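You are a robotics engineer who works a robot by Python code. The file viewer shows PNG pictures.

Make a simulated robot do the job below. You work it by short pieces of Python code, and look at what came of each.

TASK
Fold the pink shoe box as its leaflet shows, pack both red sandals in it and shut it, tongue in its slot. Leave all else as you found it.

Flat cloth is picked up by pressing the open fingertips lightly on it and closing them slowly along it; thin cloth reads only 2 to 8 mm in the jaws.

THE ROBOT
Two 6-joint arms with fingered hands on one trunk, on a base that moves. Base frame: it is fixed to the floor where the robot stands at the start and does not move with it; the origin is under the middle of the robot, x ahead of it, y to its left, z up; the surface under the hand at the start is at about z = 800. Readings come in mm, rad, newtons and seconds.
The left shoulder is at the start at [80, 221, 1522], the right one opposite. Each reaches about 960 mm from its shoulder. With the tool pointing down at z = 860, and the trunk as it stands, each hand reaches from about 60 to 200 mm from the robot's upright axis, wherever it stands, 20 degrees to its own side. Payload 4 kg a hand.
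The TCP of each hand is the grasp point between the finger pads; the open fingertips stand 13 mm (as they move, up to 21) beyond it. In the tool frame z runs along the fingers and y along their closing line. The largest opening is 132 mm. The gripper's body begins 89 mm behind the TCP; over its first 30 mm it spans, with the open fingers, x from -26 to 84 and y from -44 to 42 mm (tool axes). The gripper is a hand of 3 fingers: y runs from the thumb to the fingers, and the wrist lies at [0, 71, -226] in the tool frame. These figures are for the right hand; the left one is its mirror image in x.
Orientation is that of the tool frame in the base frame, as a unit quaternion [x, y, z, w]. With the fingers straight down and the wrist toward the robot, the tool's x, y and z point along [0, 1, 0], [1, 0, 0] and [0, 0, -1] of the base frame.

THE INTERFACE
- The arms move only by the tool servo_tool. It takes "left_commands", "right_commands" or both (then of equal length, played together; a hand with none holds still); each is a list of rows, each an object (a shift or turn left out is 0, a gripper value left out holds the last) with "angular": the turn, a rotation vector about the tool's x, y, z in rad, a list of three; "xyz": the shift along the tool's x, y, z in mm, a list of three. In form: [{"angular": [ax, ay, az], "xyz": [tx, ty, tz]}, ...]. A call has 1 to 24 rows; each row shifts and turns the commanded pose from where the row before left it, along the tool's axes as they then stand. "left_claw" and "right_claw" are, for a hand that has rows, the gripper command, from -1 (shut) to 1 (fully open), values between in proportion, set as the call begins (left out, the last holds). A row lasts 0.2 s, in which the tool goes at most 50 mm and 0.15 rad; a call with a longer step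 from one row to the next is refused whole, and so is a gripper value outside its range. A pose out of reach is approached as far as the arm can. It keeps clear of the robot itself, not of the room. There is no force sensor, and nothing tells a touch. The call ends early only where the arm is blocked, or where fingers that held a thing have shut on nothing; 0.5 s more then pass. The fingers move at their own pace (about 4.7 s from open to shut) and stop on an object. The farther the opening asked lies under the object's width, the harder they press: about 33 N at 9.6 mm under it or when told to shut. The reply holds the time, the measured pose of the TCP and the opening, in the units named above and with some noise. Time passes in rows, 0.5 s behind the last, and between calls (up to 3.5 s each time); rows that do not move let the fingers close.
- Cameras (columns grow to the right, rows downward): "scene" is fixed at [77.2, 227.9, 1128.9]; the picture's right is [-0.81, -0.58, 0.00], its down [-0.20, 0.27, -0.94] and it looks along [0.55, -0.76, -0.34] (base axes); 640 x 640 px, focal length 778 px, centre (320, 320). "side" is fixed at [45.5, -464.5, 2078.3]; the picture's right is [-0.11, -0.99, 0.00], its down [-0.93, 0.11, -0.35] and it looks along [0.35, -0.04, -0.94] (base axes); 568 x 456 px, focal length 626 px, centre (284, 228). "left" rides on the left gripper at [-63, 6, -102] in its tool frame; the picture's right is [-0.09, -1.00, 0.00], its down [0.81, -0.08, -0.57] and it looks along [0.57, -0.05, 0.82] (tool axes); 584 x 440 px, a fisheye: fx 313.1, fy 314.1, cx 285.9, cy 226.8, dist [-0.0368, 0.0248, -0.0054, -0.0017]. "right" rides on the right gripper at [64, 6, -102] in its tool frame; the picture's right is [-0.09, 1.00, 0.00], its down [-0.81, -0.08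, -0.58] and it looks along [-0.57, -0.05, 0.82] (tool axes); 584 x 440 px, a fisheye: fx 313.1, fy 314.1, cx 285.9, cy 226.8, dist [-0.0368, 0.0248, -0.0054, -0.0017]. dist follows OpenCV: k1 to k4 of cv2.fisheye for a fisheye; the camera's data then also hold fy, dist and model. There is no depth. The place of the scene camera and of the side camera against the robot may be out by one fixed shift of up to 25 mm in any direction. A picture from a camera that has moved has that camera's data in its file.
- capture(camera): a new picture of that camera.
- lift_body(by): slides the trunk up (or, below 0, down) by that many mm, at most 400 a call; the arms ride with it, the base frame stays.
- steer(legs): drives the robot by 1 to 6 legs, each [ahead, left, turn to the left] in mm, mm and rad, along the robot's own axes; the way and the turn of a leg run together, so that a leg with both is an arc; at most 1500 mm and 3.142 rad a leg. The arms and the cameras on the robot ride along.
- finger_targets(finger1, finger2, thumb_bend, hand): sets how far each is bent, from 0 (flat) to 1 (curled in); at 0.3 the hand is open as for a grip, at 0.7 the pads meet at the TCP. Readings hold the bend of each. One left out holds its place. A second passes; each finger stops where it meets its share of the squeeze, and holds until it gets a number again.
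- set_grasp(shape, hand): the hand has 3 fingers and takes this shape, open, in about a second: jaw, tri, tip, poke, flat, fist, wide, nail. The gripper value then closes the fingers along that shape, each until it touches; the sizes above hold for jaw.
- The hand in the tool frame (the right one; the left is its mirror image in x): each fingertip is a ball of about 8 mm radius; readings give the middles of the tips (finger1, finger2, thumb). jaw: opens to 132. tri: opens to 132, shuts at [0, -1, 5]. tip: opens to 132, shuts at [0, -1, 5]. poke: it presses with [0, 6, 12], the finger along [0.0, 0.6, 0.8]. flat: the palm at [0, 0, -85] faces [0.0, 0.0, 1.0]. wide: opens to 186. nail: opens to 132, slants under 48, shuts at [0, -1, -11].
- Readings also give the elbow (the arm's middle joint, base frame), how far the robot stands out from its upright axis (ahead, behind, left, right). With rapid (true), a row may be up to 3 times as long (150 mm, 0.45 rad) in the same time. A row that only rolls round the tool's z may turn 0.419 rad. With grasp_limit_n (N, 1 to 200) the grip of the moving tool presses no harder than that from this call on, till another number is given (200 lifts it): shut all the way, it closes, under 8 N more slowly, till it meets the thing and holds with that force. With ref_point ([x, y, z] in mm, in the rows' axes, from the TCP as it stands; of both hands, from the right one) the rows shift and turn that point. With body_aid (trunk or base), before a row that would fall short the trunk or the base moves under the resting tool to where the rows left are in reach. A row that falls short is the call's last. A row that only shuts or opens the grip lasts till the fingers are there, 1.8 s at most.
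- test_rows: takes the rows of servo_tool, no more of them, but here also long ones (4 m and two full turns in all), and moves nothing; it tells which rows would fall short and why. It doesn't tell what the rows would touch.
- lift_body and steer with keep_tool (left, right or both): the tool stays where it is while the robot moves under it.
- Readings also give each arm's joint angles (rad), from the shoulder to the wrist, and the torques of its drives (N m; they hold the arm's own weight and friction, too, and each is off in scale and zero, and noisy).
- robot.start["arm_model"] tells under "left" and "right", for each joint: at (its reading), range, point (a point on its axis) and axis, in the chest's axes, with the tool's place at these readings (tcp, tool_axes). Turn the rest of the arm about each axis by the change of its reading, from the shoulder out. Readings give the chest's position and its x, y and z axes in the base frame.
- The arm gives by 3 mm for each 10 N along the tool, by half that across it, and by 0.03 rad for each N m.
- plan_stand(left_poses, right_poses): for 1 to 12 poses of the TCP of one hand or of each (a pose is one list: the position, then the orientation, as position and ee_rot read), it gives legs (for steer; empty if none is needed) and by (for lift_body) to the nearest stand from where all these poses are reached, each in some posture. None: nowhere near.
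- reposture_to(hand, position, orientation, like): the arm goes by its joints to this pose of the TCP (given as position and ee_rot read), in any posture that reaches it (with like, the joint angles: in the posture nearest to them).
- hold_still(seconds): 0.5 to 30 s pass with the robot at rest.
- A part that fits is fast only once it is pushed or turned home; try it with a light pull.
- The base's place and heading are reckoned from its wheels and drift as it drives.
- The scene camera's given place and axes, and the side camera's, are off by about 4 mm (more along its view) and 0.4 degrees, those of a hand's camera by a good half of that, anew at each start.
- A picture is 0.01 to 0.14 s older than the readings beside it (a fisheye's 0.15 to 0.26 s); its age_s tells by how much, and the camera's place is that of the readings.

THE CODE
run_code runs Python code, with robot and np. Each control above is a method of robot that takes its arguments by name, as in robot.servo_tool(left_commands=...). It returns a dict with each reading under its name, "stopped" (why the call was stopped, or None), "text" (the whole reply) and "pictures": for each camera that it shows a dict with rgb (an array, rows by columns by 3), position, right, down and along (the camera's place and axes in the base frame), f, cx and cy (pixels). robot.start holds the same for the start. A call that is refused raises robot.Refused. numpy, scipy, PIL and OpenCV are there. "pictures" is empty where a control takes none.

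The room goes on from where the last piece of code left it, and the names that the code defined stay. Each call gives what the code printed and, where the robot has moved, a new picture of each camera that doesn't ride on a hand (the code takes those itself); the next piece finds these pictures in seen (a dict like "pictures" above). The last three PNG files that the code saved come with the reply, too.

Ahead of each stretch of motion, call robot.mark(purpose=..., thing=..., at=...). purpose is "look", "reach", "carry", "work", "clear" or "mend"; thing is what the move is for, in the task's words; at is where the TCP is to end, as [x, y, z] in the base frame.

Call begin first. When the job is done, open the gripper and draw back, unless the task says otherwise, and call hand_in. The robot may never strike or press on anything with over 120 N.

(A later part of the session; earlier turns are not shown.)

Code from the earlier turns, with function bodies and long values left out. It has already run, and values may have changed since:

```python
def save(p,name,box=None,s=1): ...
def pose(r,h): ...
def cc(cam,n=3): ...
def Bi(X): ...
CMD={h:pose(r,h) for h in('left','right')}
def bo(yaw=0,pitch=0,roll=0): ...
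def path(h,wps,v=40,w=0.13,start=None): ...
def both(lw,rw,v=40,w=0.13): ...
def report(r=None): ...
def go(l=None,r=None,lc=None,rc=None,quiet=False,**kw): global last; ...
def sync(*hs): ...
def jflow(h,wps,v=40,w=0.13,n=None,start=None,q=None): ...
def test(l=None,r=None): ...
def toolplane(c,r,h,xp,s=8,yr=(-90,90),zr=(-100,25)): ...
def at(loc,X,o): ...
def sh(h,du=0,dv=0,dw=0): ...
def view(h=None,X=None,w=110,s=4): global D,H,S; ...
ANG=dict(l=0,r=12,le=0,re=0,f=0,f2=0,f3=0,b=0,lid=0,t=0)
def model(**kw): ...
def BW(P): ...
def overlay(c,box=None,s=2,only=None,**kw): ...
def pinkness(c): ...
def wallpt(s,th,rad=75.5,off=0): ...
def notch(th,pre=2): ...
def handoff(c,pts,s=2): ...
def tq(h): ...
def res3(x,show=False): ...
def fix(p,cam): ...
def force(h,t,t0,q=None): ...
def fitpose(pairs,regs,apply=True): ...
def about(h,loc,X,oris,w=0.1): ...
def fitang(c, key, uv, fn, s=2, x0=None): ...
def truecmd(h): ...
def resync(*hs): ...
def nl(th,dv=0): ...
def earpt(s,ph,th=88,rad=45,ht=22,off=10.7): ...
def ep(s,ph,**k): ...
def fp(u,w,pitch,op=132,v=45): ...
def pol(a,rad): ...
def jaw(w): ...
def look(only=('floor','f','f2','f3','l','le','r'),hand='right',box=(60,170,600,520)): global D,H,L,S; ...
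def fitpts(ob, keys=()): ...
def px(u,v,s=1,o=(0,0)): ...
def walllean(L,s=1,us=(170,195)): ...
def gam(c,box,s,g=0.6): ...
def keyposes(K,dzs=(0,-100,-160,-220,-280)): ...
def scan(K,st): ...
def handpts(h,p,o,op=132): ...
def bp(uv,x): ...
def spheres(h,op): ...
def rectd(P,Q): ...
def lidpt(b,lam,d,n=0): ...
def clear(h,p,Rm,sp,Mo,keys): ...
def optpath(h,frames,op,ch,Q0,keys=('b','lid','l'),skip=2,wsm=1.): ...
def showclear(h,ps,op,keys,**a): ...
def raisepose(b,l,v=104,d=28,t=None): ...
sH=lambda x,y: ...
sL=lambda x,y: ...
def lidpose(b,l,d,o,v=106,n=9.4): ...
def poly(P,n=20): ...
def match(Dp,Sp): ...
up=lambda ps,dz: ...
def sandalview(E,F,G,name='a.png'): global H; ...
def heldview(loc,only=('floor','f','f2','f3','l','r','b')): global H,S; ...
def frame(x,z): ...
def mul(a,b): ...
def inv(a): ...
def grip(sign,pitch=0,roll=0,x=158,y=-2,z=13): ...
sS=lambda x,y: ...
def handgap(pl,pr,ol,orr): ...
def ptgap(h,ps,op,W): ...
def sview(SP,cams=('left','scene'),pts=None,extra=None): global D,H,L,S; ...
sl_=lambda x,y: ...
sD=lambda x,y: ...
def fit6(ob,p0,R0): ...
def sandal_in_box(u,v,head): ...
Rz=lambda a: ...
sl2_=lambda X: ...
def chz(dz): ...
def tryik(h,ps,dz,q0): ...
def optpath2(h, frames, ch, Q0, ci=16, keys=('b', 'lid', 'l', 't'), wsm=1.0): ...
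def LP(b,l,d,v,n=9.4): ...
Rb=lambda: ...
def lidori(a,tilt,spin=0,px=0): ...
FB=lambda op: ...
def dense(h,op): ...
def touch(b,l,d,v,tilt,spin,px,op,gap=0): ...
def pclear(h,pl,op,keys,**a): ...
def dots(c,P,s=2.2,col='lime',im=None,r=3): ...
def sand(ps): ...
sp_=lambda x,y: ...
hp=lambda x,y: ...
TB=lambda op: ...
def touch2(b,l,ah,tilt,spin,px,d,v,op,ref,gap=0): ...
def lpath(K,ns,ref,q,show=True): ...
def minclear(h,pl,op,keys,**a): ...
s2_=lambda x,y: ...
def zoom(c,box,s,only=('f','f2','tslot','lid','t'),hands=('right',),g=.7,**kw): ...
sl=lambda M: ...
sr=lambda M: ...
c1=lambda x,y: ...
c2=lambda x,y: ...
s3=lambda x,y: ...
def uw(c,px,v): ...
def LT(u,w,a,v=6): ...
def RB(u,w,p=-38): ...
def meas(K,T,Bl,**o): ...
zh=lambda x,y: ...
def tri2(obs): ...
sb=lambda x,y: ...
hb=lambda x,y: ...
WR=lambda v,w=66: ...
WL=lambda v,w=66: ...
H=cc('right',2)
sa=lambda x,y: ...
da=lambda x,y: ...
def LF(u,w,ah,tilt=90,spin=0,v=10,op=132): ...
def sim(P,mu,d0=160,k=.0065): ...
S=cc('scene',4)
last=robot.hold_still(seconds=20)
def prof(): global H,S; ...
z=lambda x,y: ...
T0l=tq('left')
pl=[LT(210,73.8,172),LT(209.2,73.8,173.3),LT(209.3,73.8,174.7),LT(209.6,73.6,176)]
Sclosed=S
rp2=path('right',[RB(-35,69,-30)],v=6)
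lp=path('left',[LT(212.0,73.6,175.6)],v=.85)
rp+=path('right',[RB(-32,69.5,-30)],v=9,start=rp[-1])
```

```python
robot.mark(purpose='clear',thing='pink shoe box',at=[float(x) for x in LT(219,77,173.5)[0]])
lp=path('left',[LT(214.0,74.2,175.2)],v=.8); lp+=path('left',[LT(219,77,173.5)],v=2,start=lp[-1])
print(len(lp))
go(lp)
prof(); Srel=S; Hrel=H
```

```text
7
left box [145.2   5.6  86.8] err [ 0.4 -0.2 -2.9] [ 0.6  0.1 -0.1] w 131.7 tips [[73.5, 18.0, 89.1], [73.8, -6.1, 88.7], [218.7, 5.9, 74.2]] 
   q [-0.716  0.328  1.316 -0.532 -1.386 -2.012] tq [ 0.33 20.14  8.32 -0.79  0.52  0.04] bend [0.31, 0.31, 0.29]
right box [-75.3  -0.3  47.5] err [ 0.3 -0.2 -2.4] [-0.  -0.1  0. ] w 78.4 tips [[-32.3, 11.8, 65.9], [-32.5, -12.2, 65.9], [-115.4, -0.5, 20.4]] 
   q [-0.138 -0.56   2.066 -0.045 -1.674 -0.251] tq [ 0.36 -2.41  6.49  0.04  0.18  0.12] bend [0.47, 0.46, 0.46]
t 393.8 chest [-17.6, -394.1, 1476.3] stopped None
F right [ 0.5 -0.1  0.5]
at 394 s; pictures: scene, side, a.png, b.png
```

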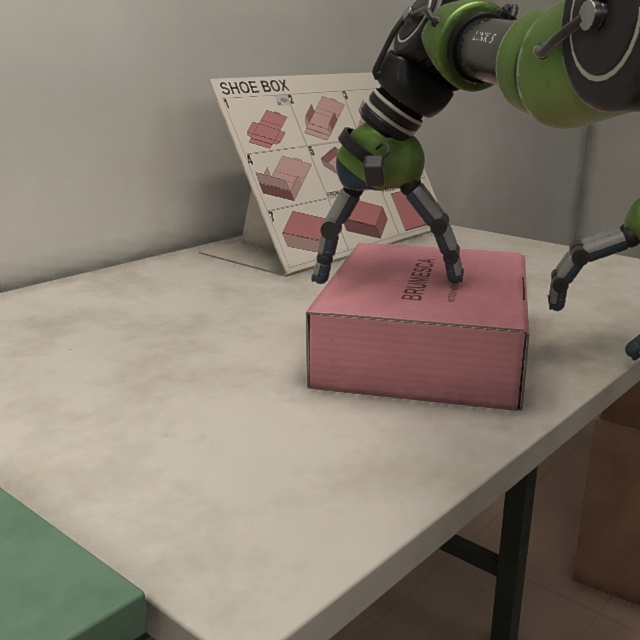

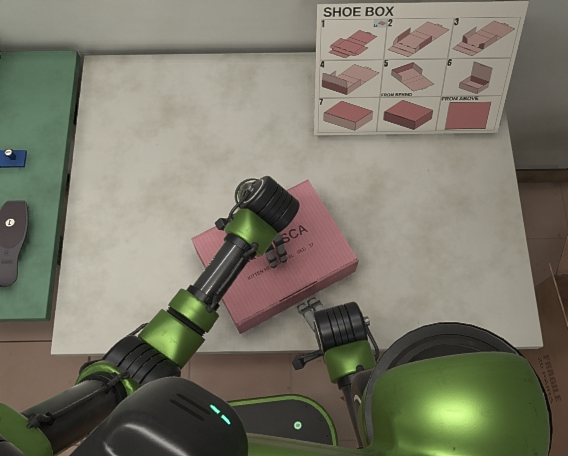

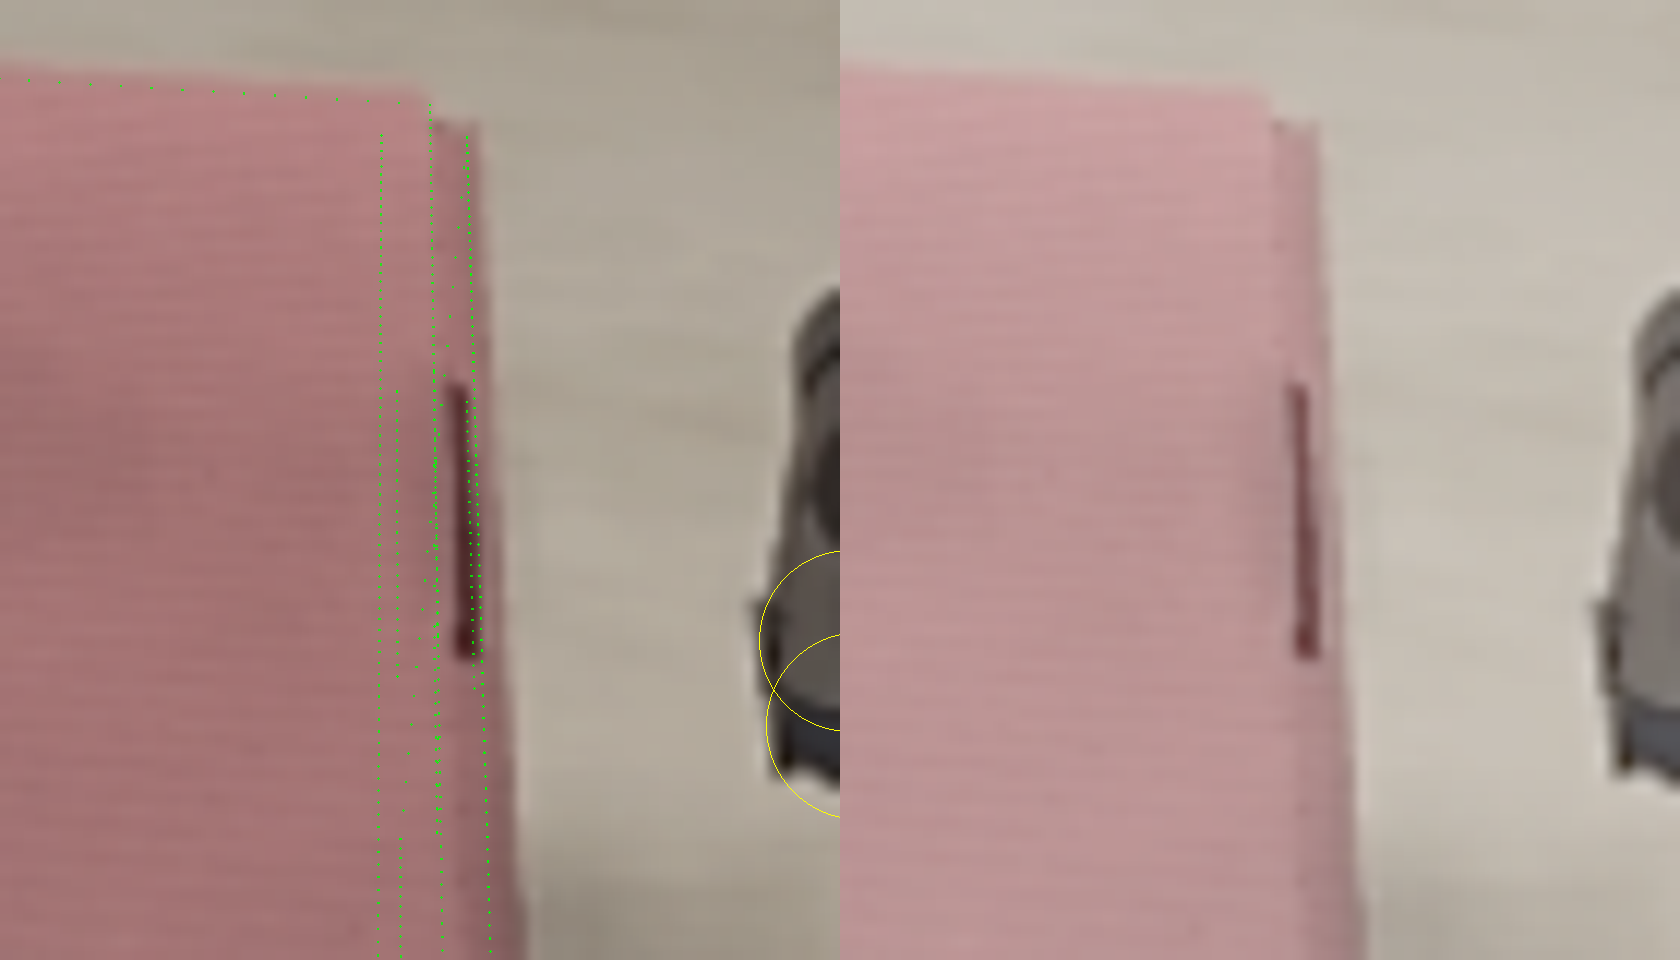

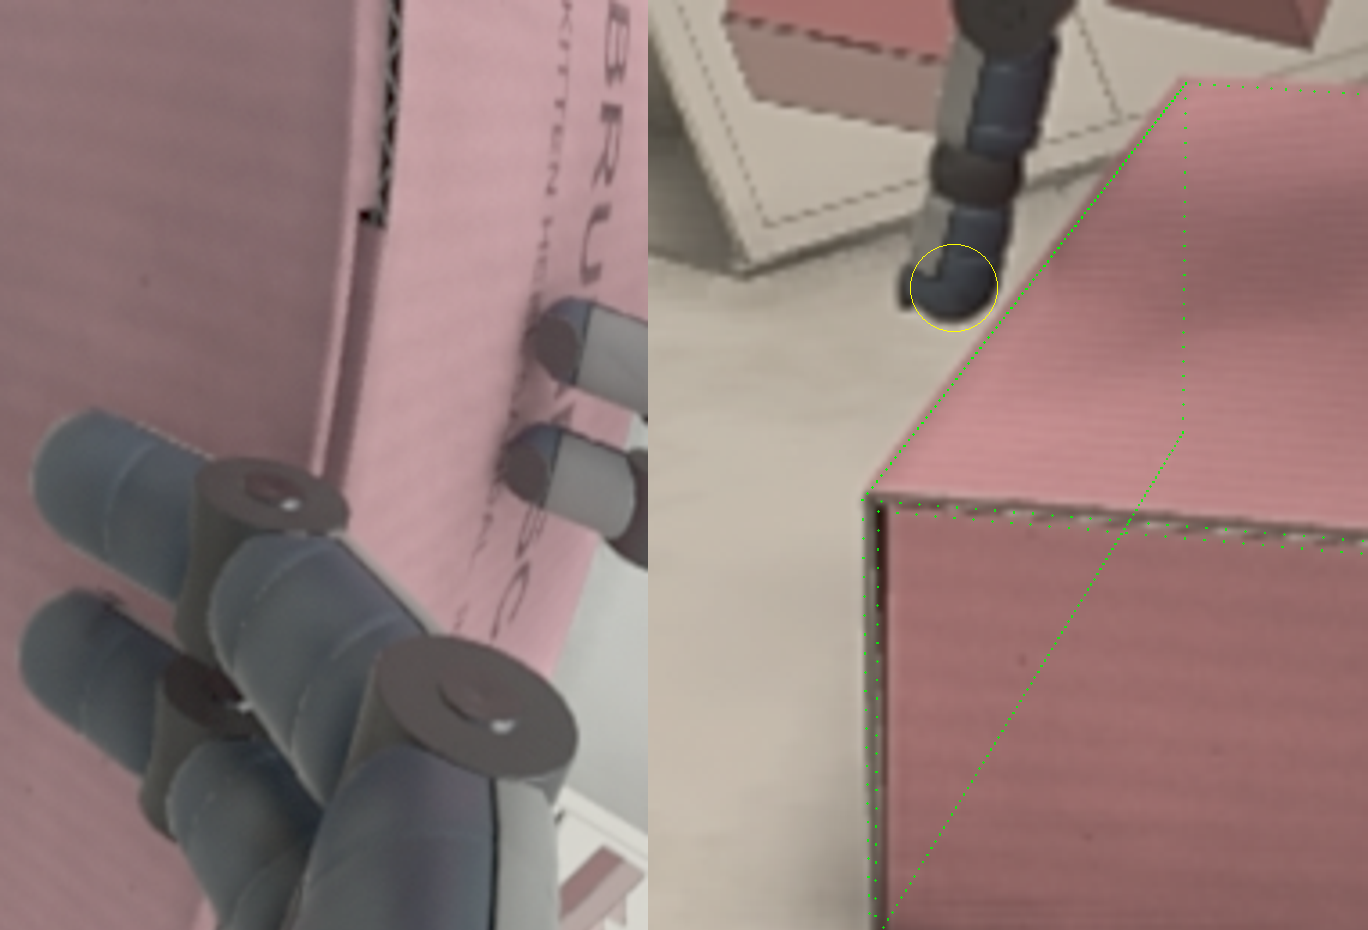

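```python
lw=[(sh('left',3,0,25)[0],None),(sh('left',0,35,100)[0],None),sh('left',-35,170,170)]
rw=[(sh('right',-6,-3,30)[0],None),(sh('right',-12,-40,115)[0],None),sh('right',-20,-130,195)]
lp,rp=both(lw,rw,v=30)
print(len(lp),len(rp))
test(lp,rp)
print([Bi(p[0]).round().tolist() for p in lp]);print([Bi(p[0]).round().tolist() for p in rp])
print(lp[-1][0],rp[-1][0])
print(minclear('right',rp,132,('f','f2','lid','r')),minclear('left',lp,132,('b','lid','l')))
```

```text
9 9
right hand would fall short: row 6, 7, 8, 9 (row 6: joint 5 at its end (1 is at the shoulder); short by 26.0 mm and 0.0 rad; the last pose is in reach with the trunk moved by 100.0 mm; with body_aid the robot looks for a place from which the rows are in reach)
[[148.0, 6.0, 119.0], [148.0, 15.0, 148.0], [146.0, 29.0, 174.0], [144.0, 48.0, 197.0], [140.0, 70.0, 217.0], [133.0, 94.0, 233.0], [126.0, 121.0, 245.0], [118.0, 148.0, 254.0], [110.0, 176.0, 260.0]]
[[-81.0, -2.0, 77.0], [-83.0, -9.0, 103.0], [-85.0, -20.0, 128.0], [-86.0, -32.0, 152.0], [-88.0, -47.0, 175.0], [-90.0, -65.0, 196.0], [-92.0, -85.0, 214.0], [-94.0, -107.0, 231.0], [-96.0, -130.0, 245.0]]
[ 384.348 -338.424 1059.663] [ 309.073 -699.253 1044.907]
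[25, 50, 74, 98, 121, 141, 160, 176, 191] [23, 49, 74, 96, 115, 131, 143, 153, 162]
at 394 s; pictures: scene, side
```

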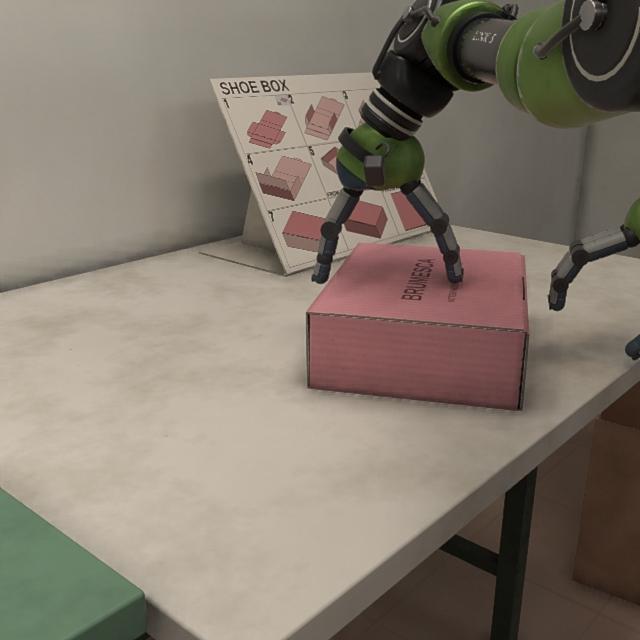

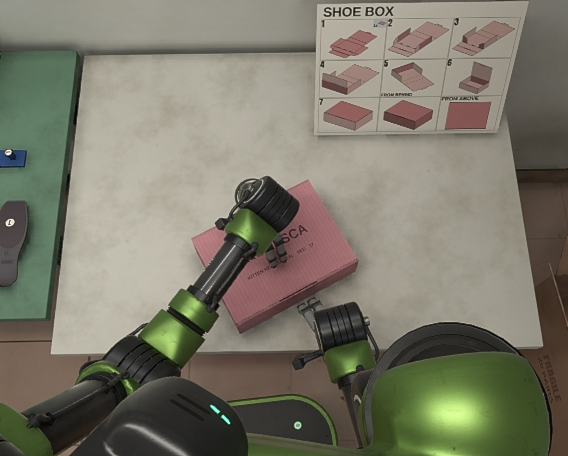

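```python
rw=[(sh('right',-6,-3,30)[0],CMD['right'][1]),(sh('right',-10,-40,115)[0],None),(sh('right',-15,-130,205)[0],bo(0,-55))]
lp,rp=both(lw,rw,v=30)
ok=test(lp,rp)
print(rp[-1][1].as_matrix().round(2), rp[-1][0])
print(minclear('right',rp,132,('f','f2','lid','r')))
print(last['right_elbow'] if 'right_elbow' in last else [k for k in last if 'elbow' in k])
```

```text
right hand would fall short: row 5, 6, 7, 8, 9 (row 5: the arm would meet the robot's body; short by 27.0 mm and 0.052 rad; no clear posture reaches the last pose from here; it does with the base -71.0 mm ahead and 71.0 to the left; it does with the tool turned by [0.175, -0.14, 0.157] rad about the base axes; with body_aid the robot looks for a place from which the rows are in reach)
[[-0.38  0.53  0.76]
 [ 0.93  0.22  0.31]
 [ 0.    0.82 -0.57]] [ 313.706 -697.371 1054.907]
[26, 51, 74, 96, 116, 135, 149, 156, 163]
[-106.2, -637.1, 1138.7]
at 394 s; pictures: scene, side
```

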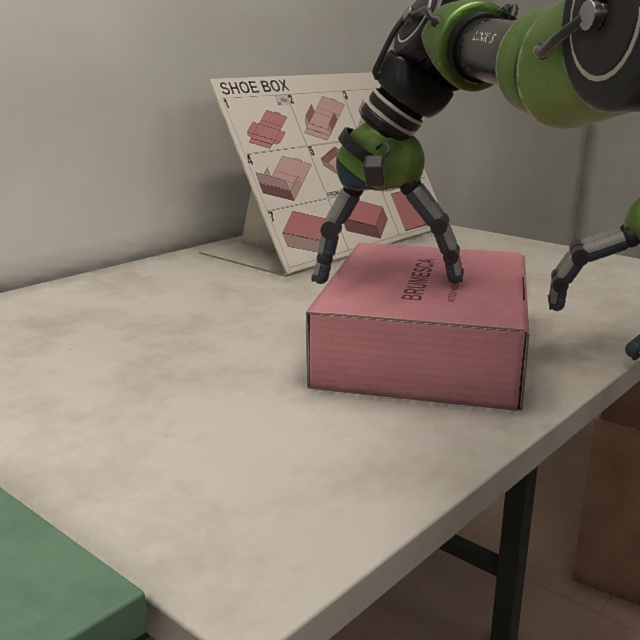

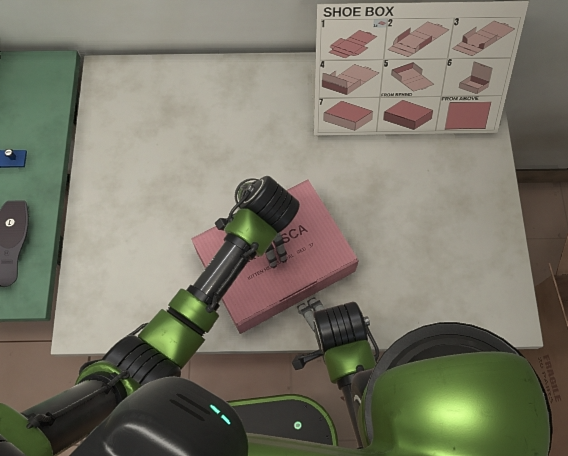

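```python
cands=[]
for (du,dv,dw,p) in [(20,-240,160,-40),(10,-220,170,-42),(30,-260,140,-35)]:
    rw=[(sh('right',-6,-8,28)[0],CMD['right'][1]),(sh('right',-4,-80,100)[0],None),(sh('right',du,dv,dw)[0],bo(0,p))]
    lp,rp=both(lw,rw,v=32)
    ok=test(lp,rp);print(len(rp),rp[-1][0],minclear('right',rp,132,('f','f2','lid','r')))
    cands.append((ok,lp,rp))
```

```text
right hand would fall short: row 4, 5, 6, 7, 8, 9, 10 (row 4: the arm would meet the robot's body; short by 12.0 mm and 0.0 rad; the last pose is in reach with the trunk moved by 50.0 mm; with body_aid the robot looks for a place from which the rows are in reach)
10 [ 387.518 -786.122 1009.907] [27, 53, 74, 91, 106, 119, 130, 138, 146, 150]
right hand would fall short: row 4, 5, 6, 7, 8, 9, 10 (row 4: the arm would meet the robot's body; short by 10.0 mm and 0.0 rad; the last pose is in reach with the trunk moved by 50.0 mm; with body_aid the robot looks for a place from which the rows are in reach)
10 [ 370.729 -771.354 1019.907] [26, 50, 69, 86, 102, 116, 129, 139, 147, 158]
right hand would fall short: row 5, 6, 7, 8, 9, 10, 11 (row 5: the arm would meet the robot's body; short by 28.0 mm and 0.017 rad; the last pose is in reach with the trunk moved by 50.0 mm; with body_aid the robot looks for a place from which the rows are in reach)
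11 [ 404.308 -800.891  989.907] [26, 50, 71, 89, 102, 112, 121, 127, 132, 134, 135]
at 394 s; pictures: scene, side
```

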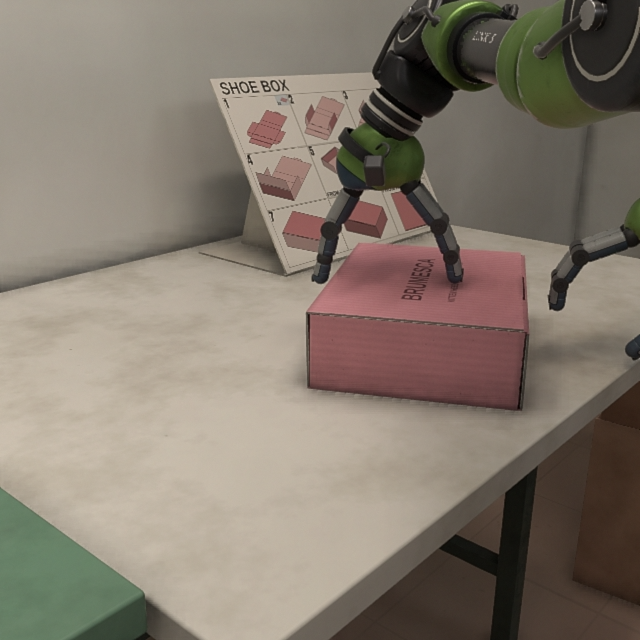

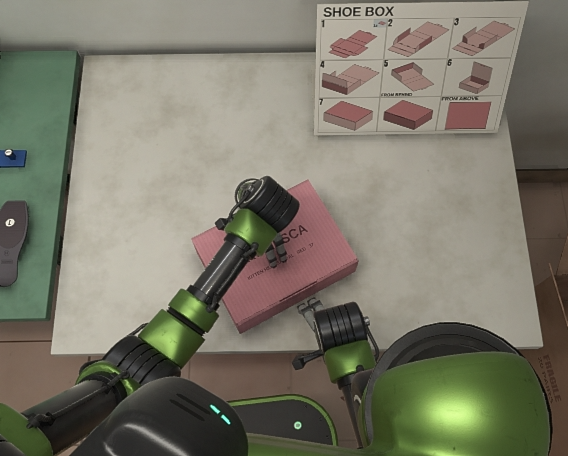

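```python
cands=[]
for (mid,end,p) in [((12,-35,110),(45,-220,205),-45),((22,-35,110),(60,-240,205),-45)]:
    rw=[(sh('right',-3,-2,30)[0],CMD['right'][1]),(sh('right',*mid)[0],None),(sh('right',*end)[0],bo(0,p))]
    lp,rp=both(lw,rw,v=32)
    ok=test(lp,rp);print(len(rp),rp[-1][0],minclear('right',rp,132,('f','f2','lid','r')),minclear('left',lp,132,('b','lid','l')))
    cands.append((ok,lp,rp))
```

```text
right hand would fall short: row 6, 7, 8, 9, 10, 11 (row 6: the arm would meet the robot's body; short by 8.0 mm and 0.0 rad; the last pose is in reach with the trunk moved by 50.0 mm; with body_aid the robot looks for a place from which the rows are in reach)
11 [ 403.157 -758.186 1054.907] [27, 56, 84, 108, 119, 122, 127, 131, 136, 145, 158] [19, 39, 60, 80, 98, 113, 127, 138, 147, 154, 162]
right hand would fall short: row 7, 8, 9, 10 (row 7: joint 5 at its end (1 is at the shoulder); short by 11.0 mm and 0.0 rad; the last pose is in reach with the trunk moved by 50.0 mm; with body_aid the robot looks for a place from which the rows are in reach)
12 [ 424.58  -771.074 1054.907] [26, 54, 80, 104, 107, 109, 114, 118, 124, 133, 146, 162] [17, 36, 55, 74, 91, 106, 119, 131, 140, 148, 155, 162]
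at 394 s; pictures: scene, side
```

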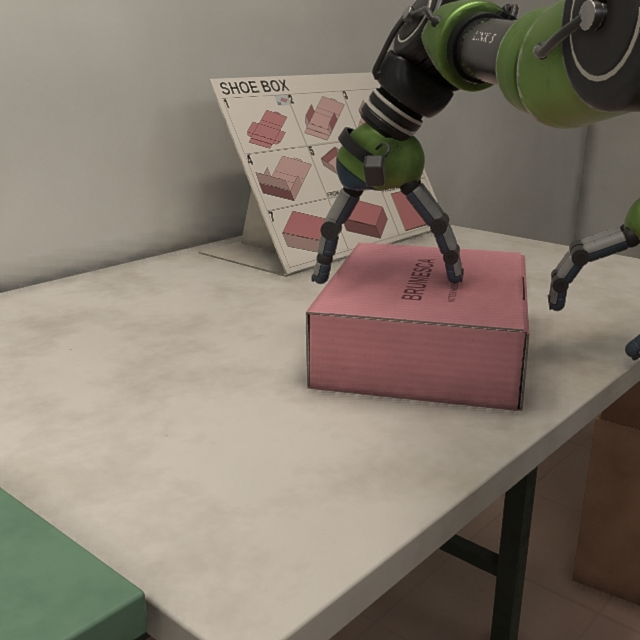

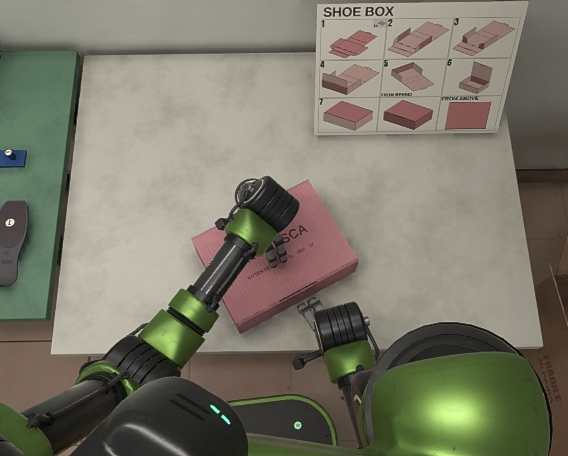

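```python
rw=[(sh('right',-3,-2,30)[0],CMD['right'][1]),(sh('right',28,-38,105)[0],None),(sh('right',72,-270,185)[0],bo(0,-48))]
lw=[(sh('left',4,0,25)[0],None),(sh('left',0,35,105)[0],None),sh('left',-40,210,180)]
lp,rp=both(lw,rw,v=32)
ok=test(lp,rp);mc=minclear('right',rp,132,('f','f2','lid','r'));print(len(rp),rp[-1][0],mc,minclear('left',lp,132,('b','lid','l')))
if ok and min(mc)>18:
    robot.mark(purpose='clear',thing='pink shoe box',at=[float(x) for x in lp[-1][0]])
    go(lp,rp,lc=132,rc=132)
    S=cc('scene',8);D=cc('side',8)
    save(gam(S,(290,230,550,420),5.5,.8),'a.png');save(gam(D,(170,160,380,350),5.5,.9),'b.png')
```

```text
right hand would fall short: row 10 (row 10: joint 5 at its end (1 is at the shoulder); short by 12.0 mm and 0.0 rad; another posture of the arm reaches the last pose; with body_aid the robot looks for a place from which the rows are in reach)
12 [ 446.985 -794.355 1034.907] [28, 56, 83, 100, 95, 94, 96, 99, 108, 123, 142, 163] [21, 43, 65, 87, 105, 121, 135, 146, 155, 164, 174, 185]
at 394 s; pictures: scene, side
```

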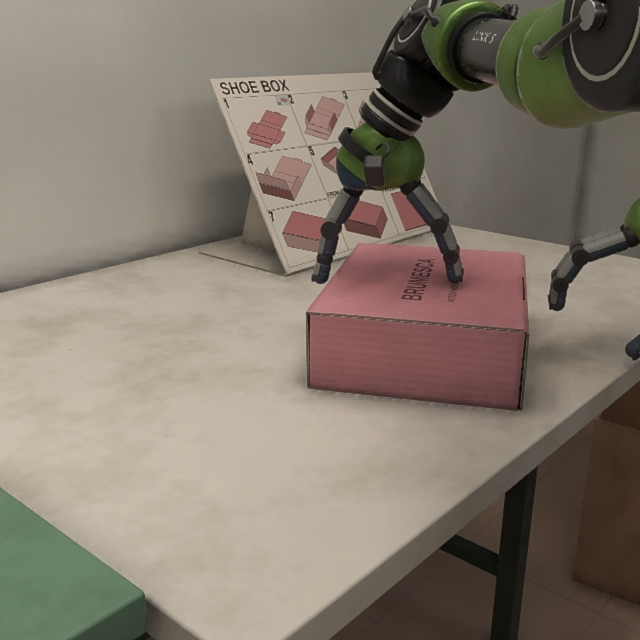

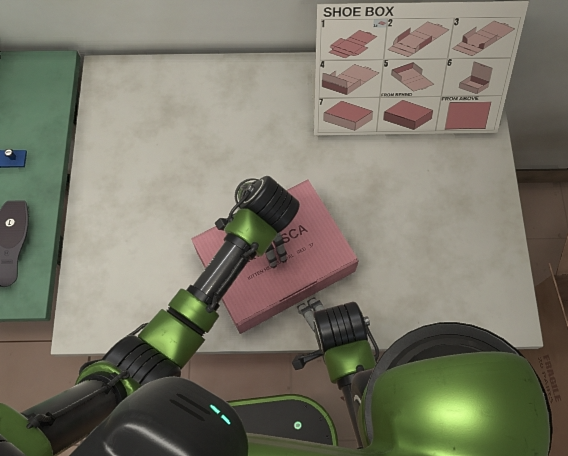

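```python
rw=[(sh('right',-3,-2,30)[0],CMD['right'][1]),sh('right',5,-25,100)]
lw=[(sh('left',4,0,25)[0],None),(sh('left',0,25,75)[0],None),sh('left',-30,140,110)]
lp,rp=both(lw,rw,v=28)
ok=test(lp,rp);mc=minclear('right',rp,132,('f','f2','lid','r'));print(len(rp),rp[-1][0],mc,minclear('right',rp,90,('f','f2','lid','r')),minclear('left',lp,132,('b','lid','l')))
if ok and min(mc)>8:
    robot.mark(purpose='clear',thing='pink shoe box',at=[float(x) for x in lp[-1][0]+np.array([0,0,120])])
    go(lp,rp,lc=132,rc=132)
    if not last['stopped']:
        last=robot.lift_body(by=120);print(last['text'][:300])
        for h in ('left','right'): CMD[h]=pose(last,h)
        report()
    S=cc('scene',8);D=cc('side',8)
    save(gam(S,(290,230,550,420),5.5,.8),'a.png');save(gam(D,(170,160,380,350),5.5,.9),'b.png')
```

```text
every row is in reach
8 [ 292.734 -592.561  949.907] [12, 23, 35, 47, 59, 71, 82, 93] [21, 28, 37, 46, 56, 66, 76, 86] [21, 42, 62, 75, 85, 92, 96, 98]
left box [113.1 145.7 199.1] err [-1.6 -1.  -0.6] [ 0.5 -0.  -0.1] w 132.0 tips [[38.6, 158.1, 203.0], [38.9, 134.3, 203.0], [186.6, 145.9, 186.6]] 
   q [-0.618  0.019  2.051 -0.497 -1.71  -2.3  ] tq [ 0.1  12.44  7.66 -0.7   0.45  0.06] bend [0.3, 0.3, 0.29]
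right box [-70.8 -23.5 147.3] err [-0.8  1.3 -2.6] [-0.  -0.1  0. ] w 131.9 tips [[-4.7, -11.5, 180.3], [-4.6, -35.0, 180.2], [-133.4, -24.2, 106.0]] 
   q [-0.014 -0.532  2.346 -0.07  -1.972 -0.396] tq [-0.37 -2.12  6.79 -0.01  0.2   0.13] bend [0.3, 0.3, 0.3]
t 396.1 chest [-17.9, -393.5, 1476.3] stopped None
time: 397.9
left_position: [398.6, -365.5, 1108.4]
left_ee_rot: [0.828, -0.558, -0.035, 0.043]
left_grip_width: 132.0
left_shape: jaw
left_bend: [0.3, 0.3, 0.29]
left_fingertips: [[-12.3, 74.5, 4.4], [11.5, 74.2, 4.1], [-0.2, -74.4, 4.4]]
left_joint angles: [-0.62, 0.016, 0.0, 2.047, -0.497, -1.707,
left box [113.  145.6 308.4] err [0. 0. 0.] [0. 0. 0.] w 132.0 tips [[38.5, 157.9, 312.4], [38.8, 134.1, 312.4], [186.4, 145.8, 295.8]] 
   q [-0.62   0.016  2.047 -0.497 -1.707 -2.299] tq [ 0.08 11.81  8.2  -0.64  0.52  0.1 ] bend [0.3, 0.3, 0.29]
right box [-72.4 -25.6 257.1] err [0. 0. 0.] [0. 0. 0.] w 131.9 tips [[-6.3, -13.5, 290.1], [-6.2, -37.0, 290.0], [-135.0, -26.2, 215.8]] 
   q [-0.014 -0.536  2.34  -0.07  -1.965 -0.396] tq [ 0.24 -2.33  7.27  0.06  0.07  0.12] bend [0.3, 0.3, 0.3]
t 397.9 chest [-18.9, -394.4, 1587.8] stopped None
at 398 s; pictures: scene, side, a.png, b.png
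```

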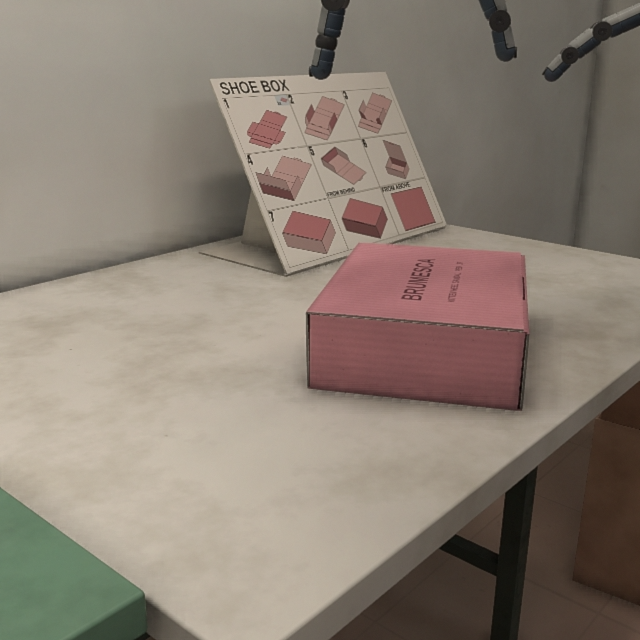

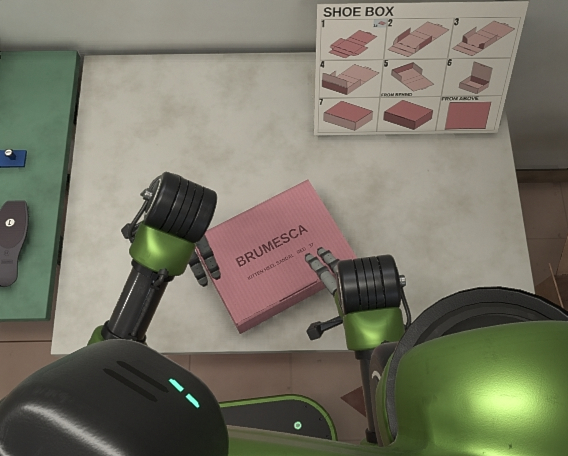

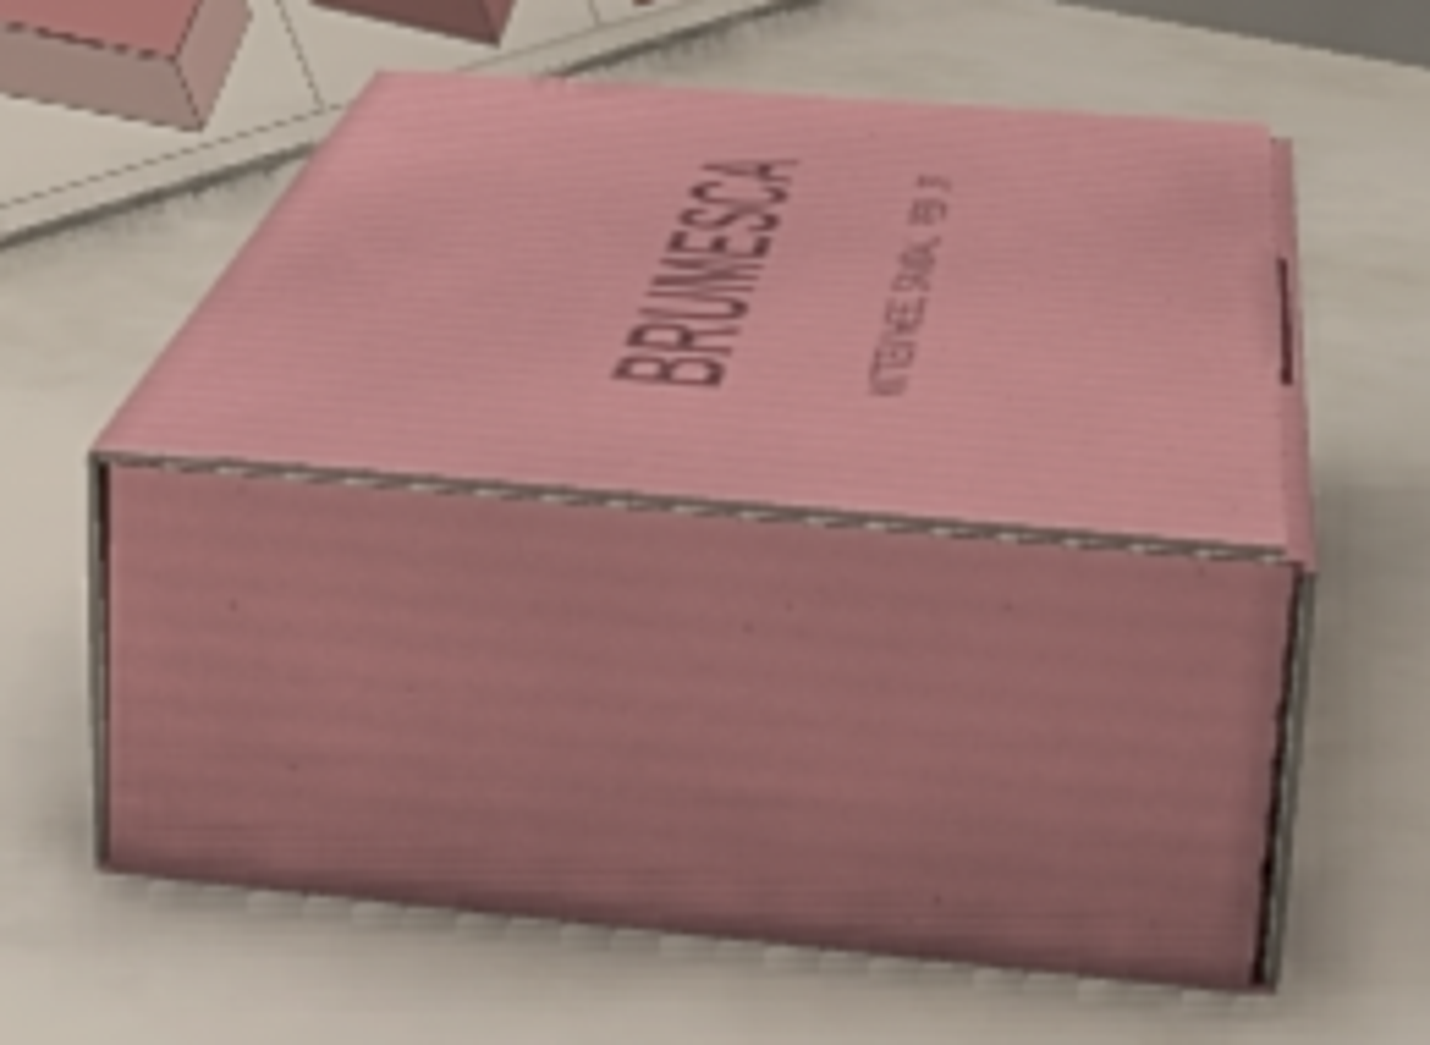

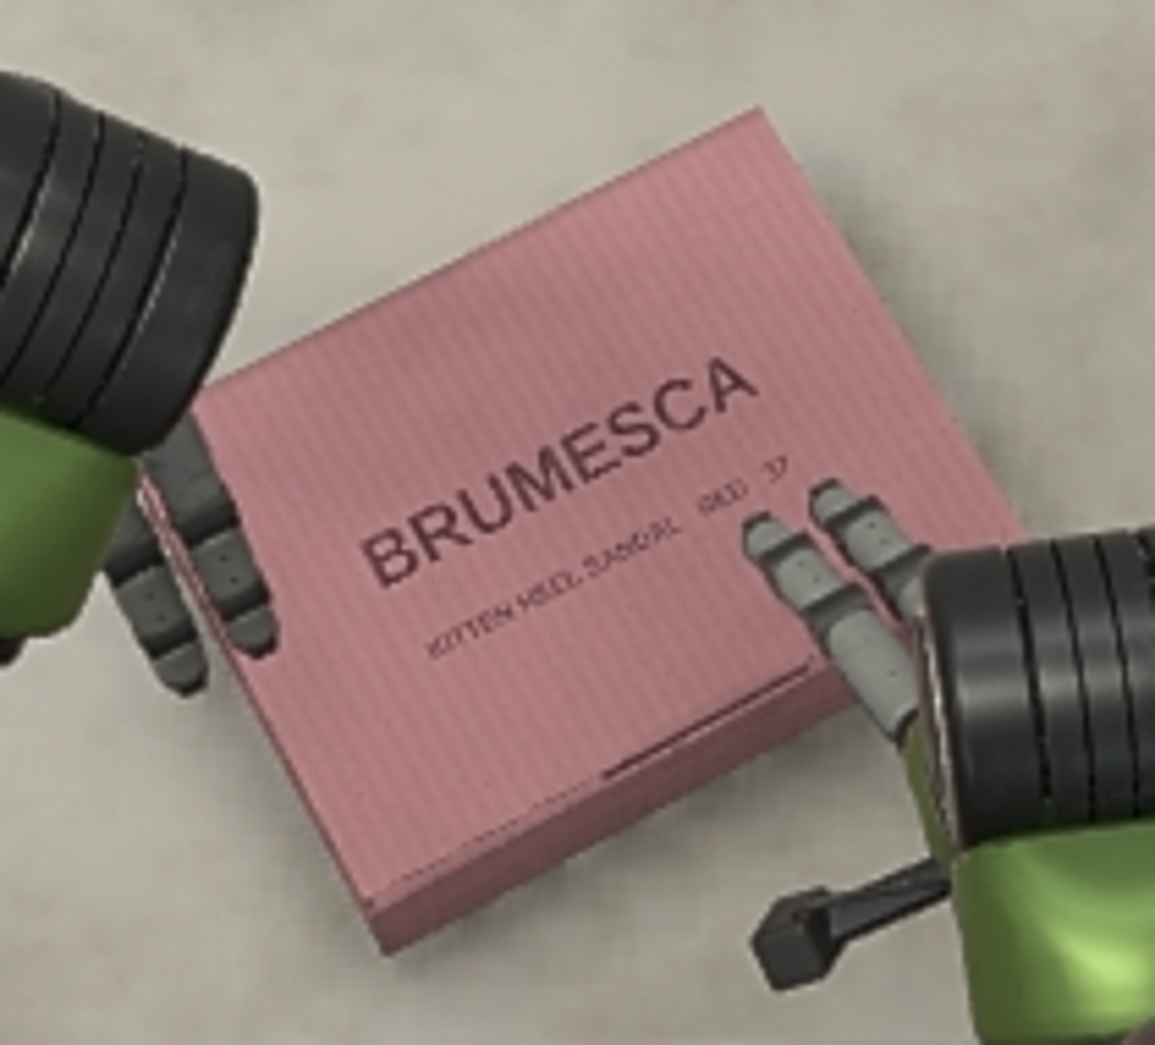

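```python
last=robot.hold_still(seconds=8)
S2=cc('scene',8);H2=cc('right',3);L2=cc('left',3)
import cv2
def g(P,b): 
    a=np.array(P['rgb'],float)[b[1]:b[3],b[0]:b[2]].mean(2); return (a-a.mean()).astype(np.float32)
for nm,b in (('lid front edge',(480,315,535,340)),('far corner',(500,240,540,270)),('hinge',(298,300,340,330))):
    w=np.eye(2,3,dtype=np.float32)
    try:
        c,w=cv2.findTransformECC(g(Sclosed,b),g(S2,b),w,cv2.MOTION_TRANSLATION);print(nm,round(c,3),w[:,2].round(2))
    except Exception as e: print(nm,e)
save(np.hstack([gam(Sclosed,(470,235,550,345),8,.8),gam(S2,(470,235,550,345),8,.8)]),'a.png')
save(np.hstack([gam(H2,(0,0,584,440),1.5,.8),gam(L2,(0,0,584,440),1.5,.8)]),'b.png')
D2=cc('side',3)
save(np.hstack([np.array(robot.start['pictures']['side']['rgb']).astype(np.uint8),np.array(D2['rgb']).astype(np.uint8)]),'c.png')
```

```text
lid front edge 0.864 [0.84 0.35]
far corner 0.617 [ 0.23 -0.16]
hinge 0.988 [ 0.11 -0.2 ]
at 406 s; pictures: scene, side, a.png, b.png, c.png
```

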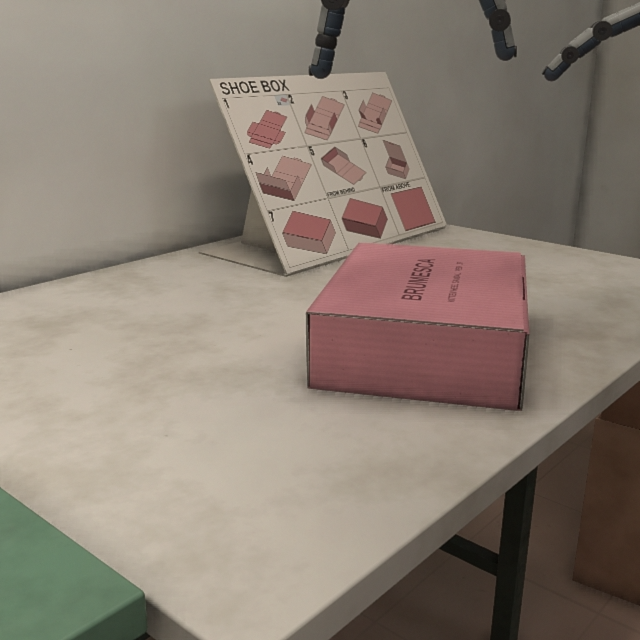

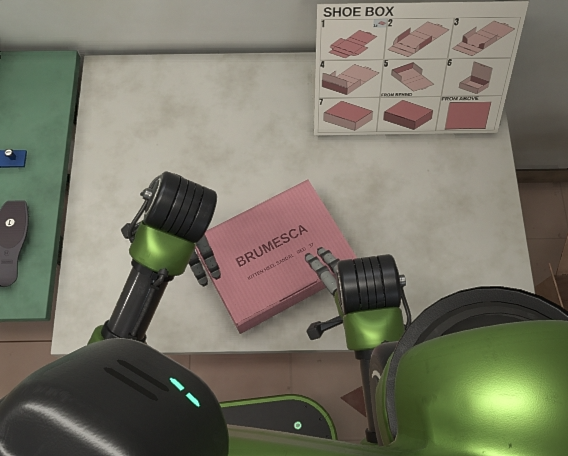

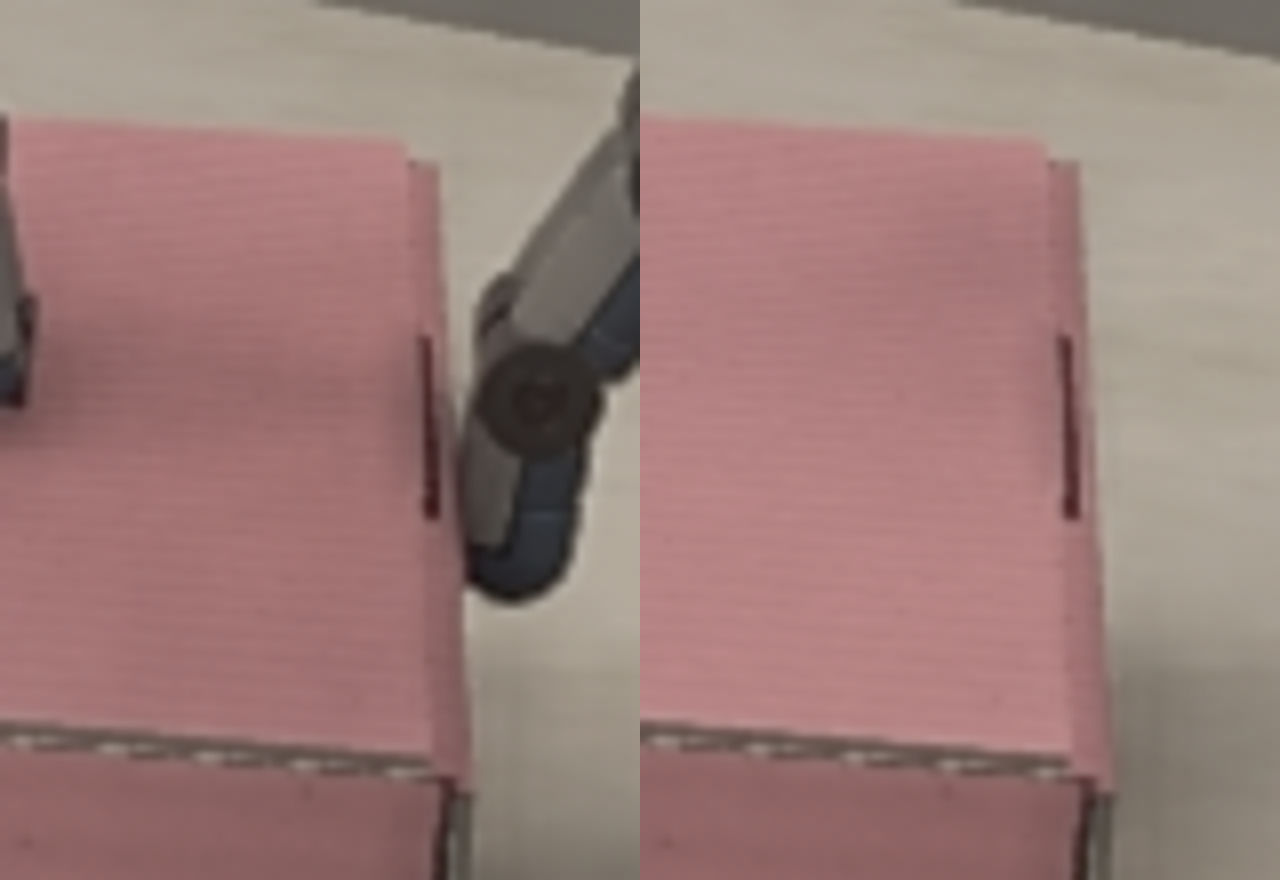

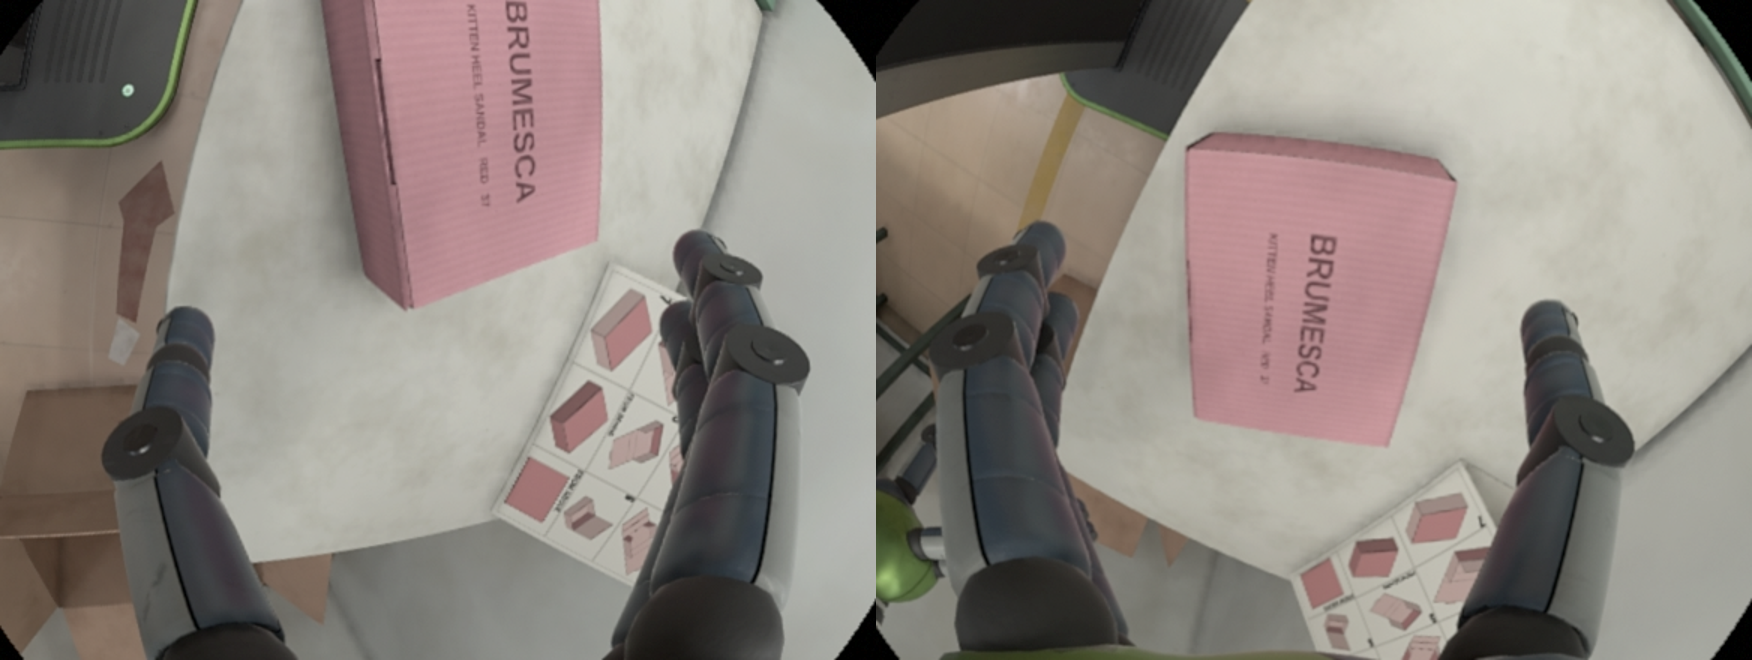

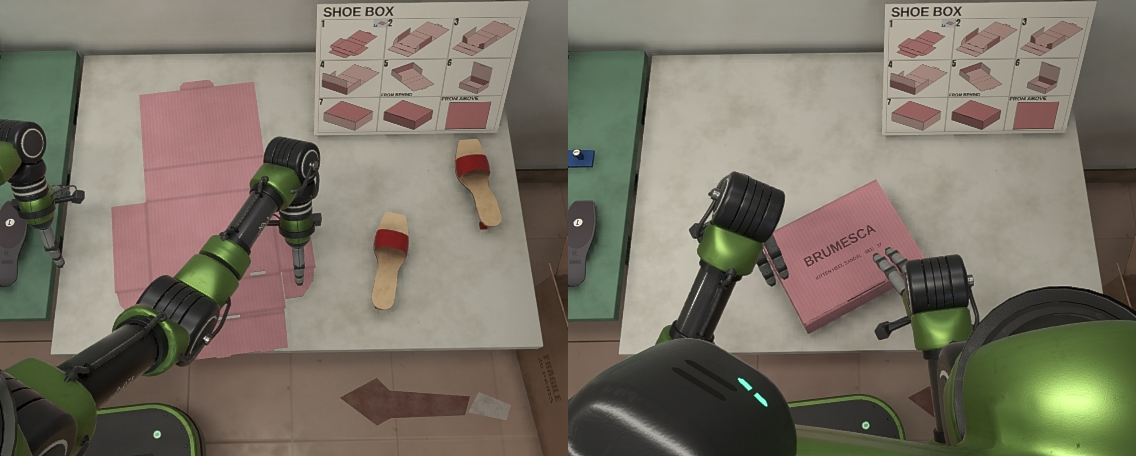

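Request:
hand_in()

```text
Handed in.
```

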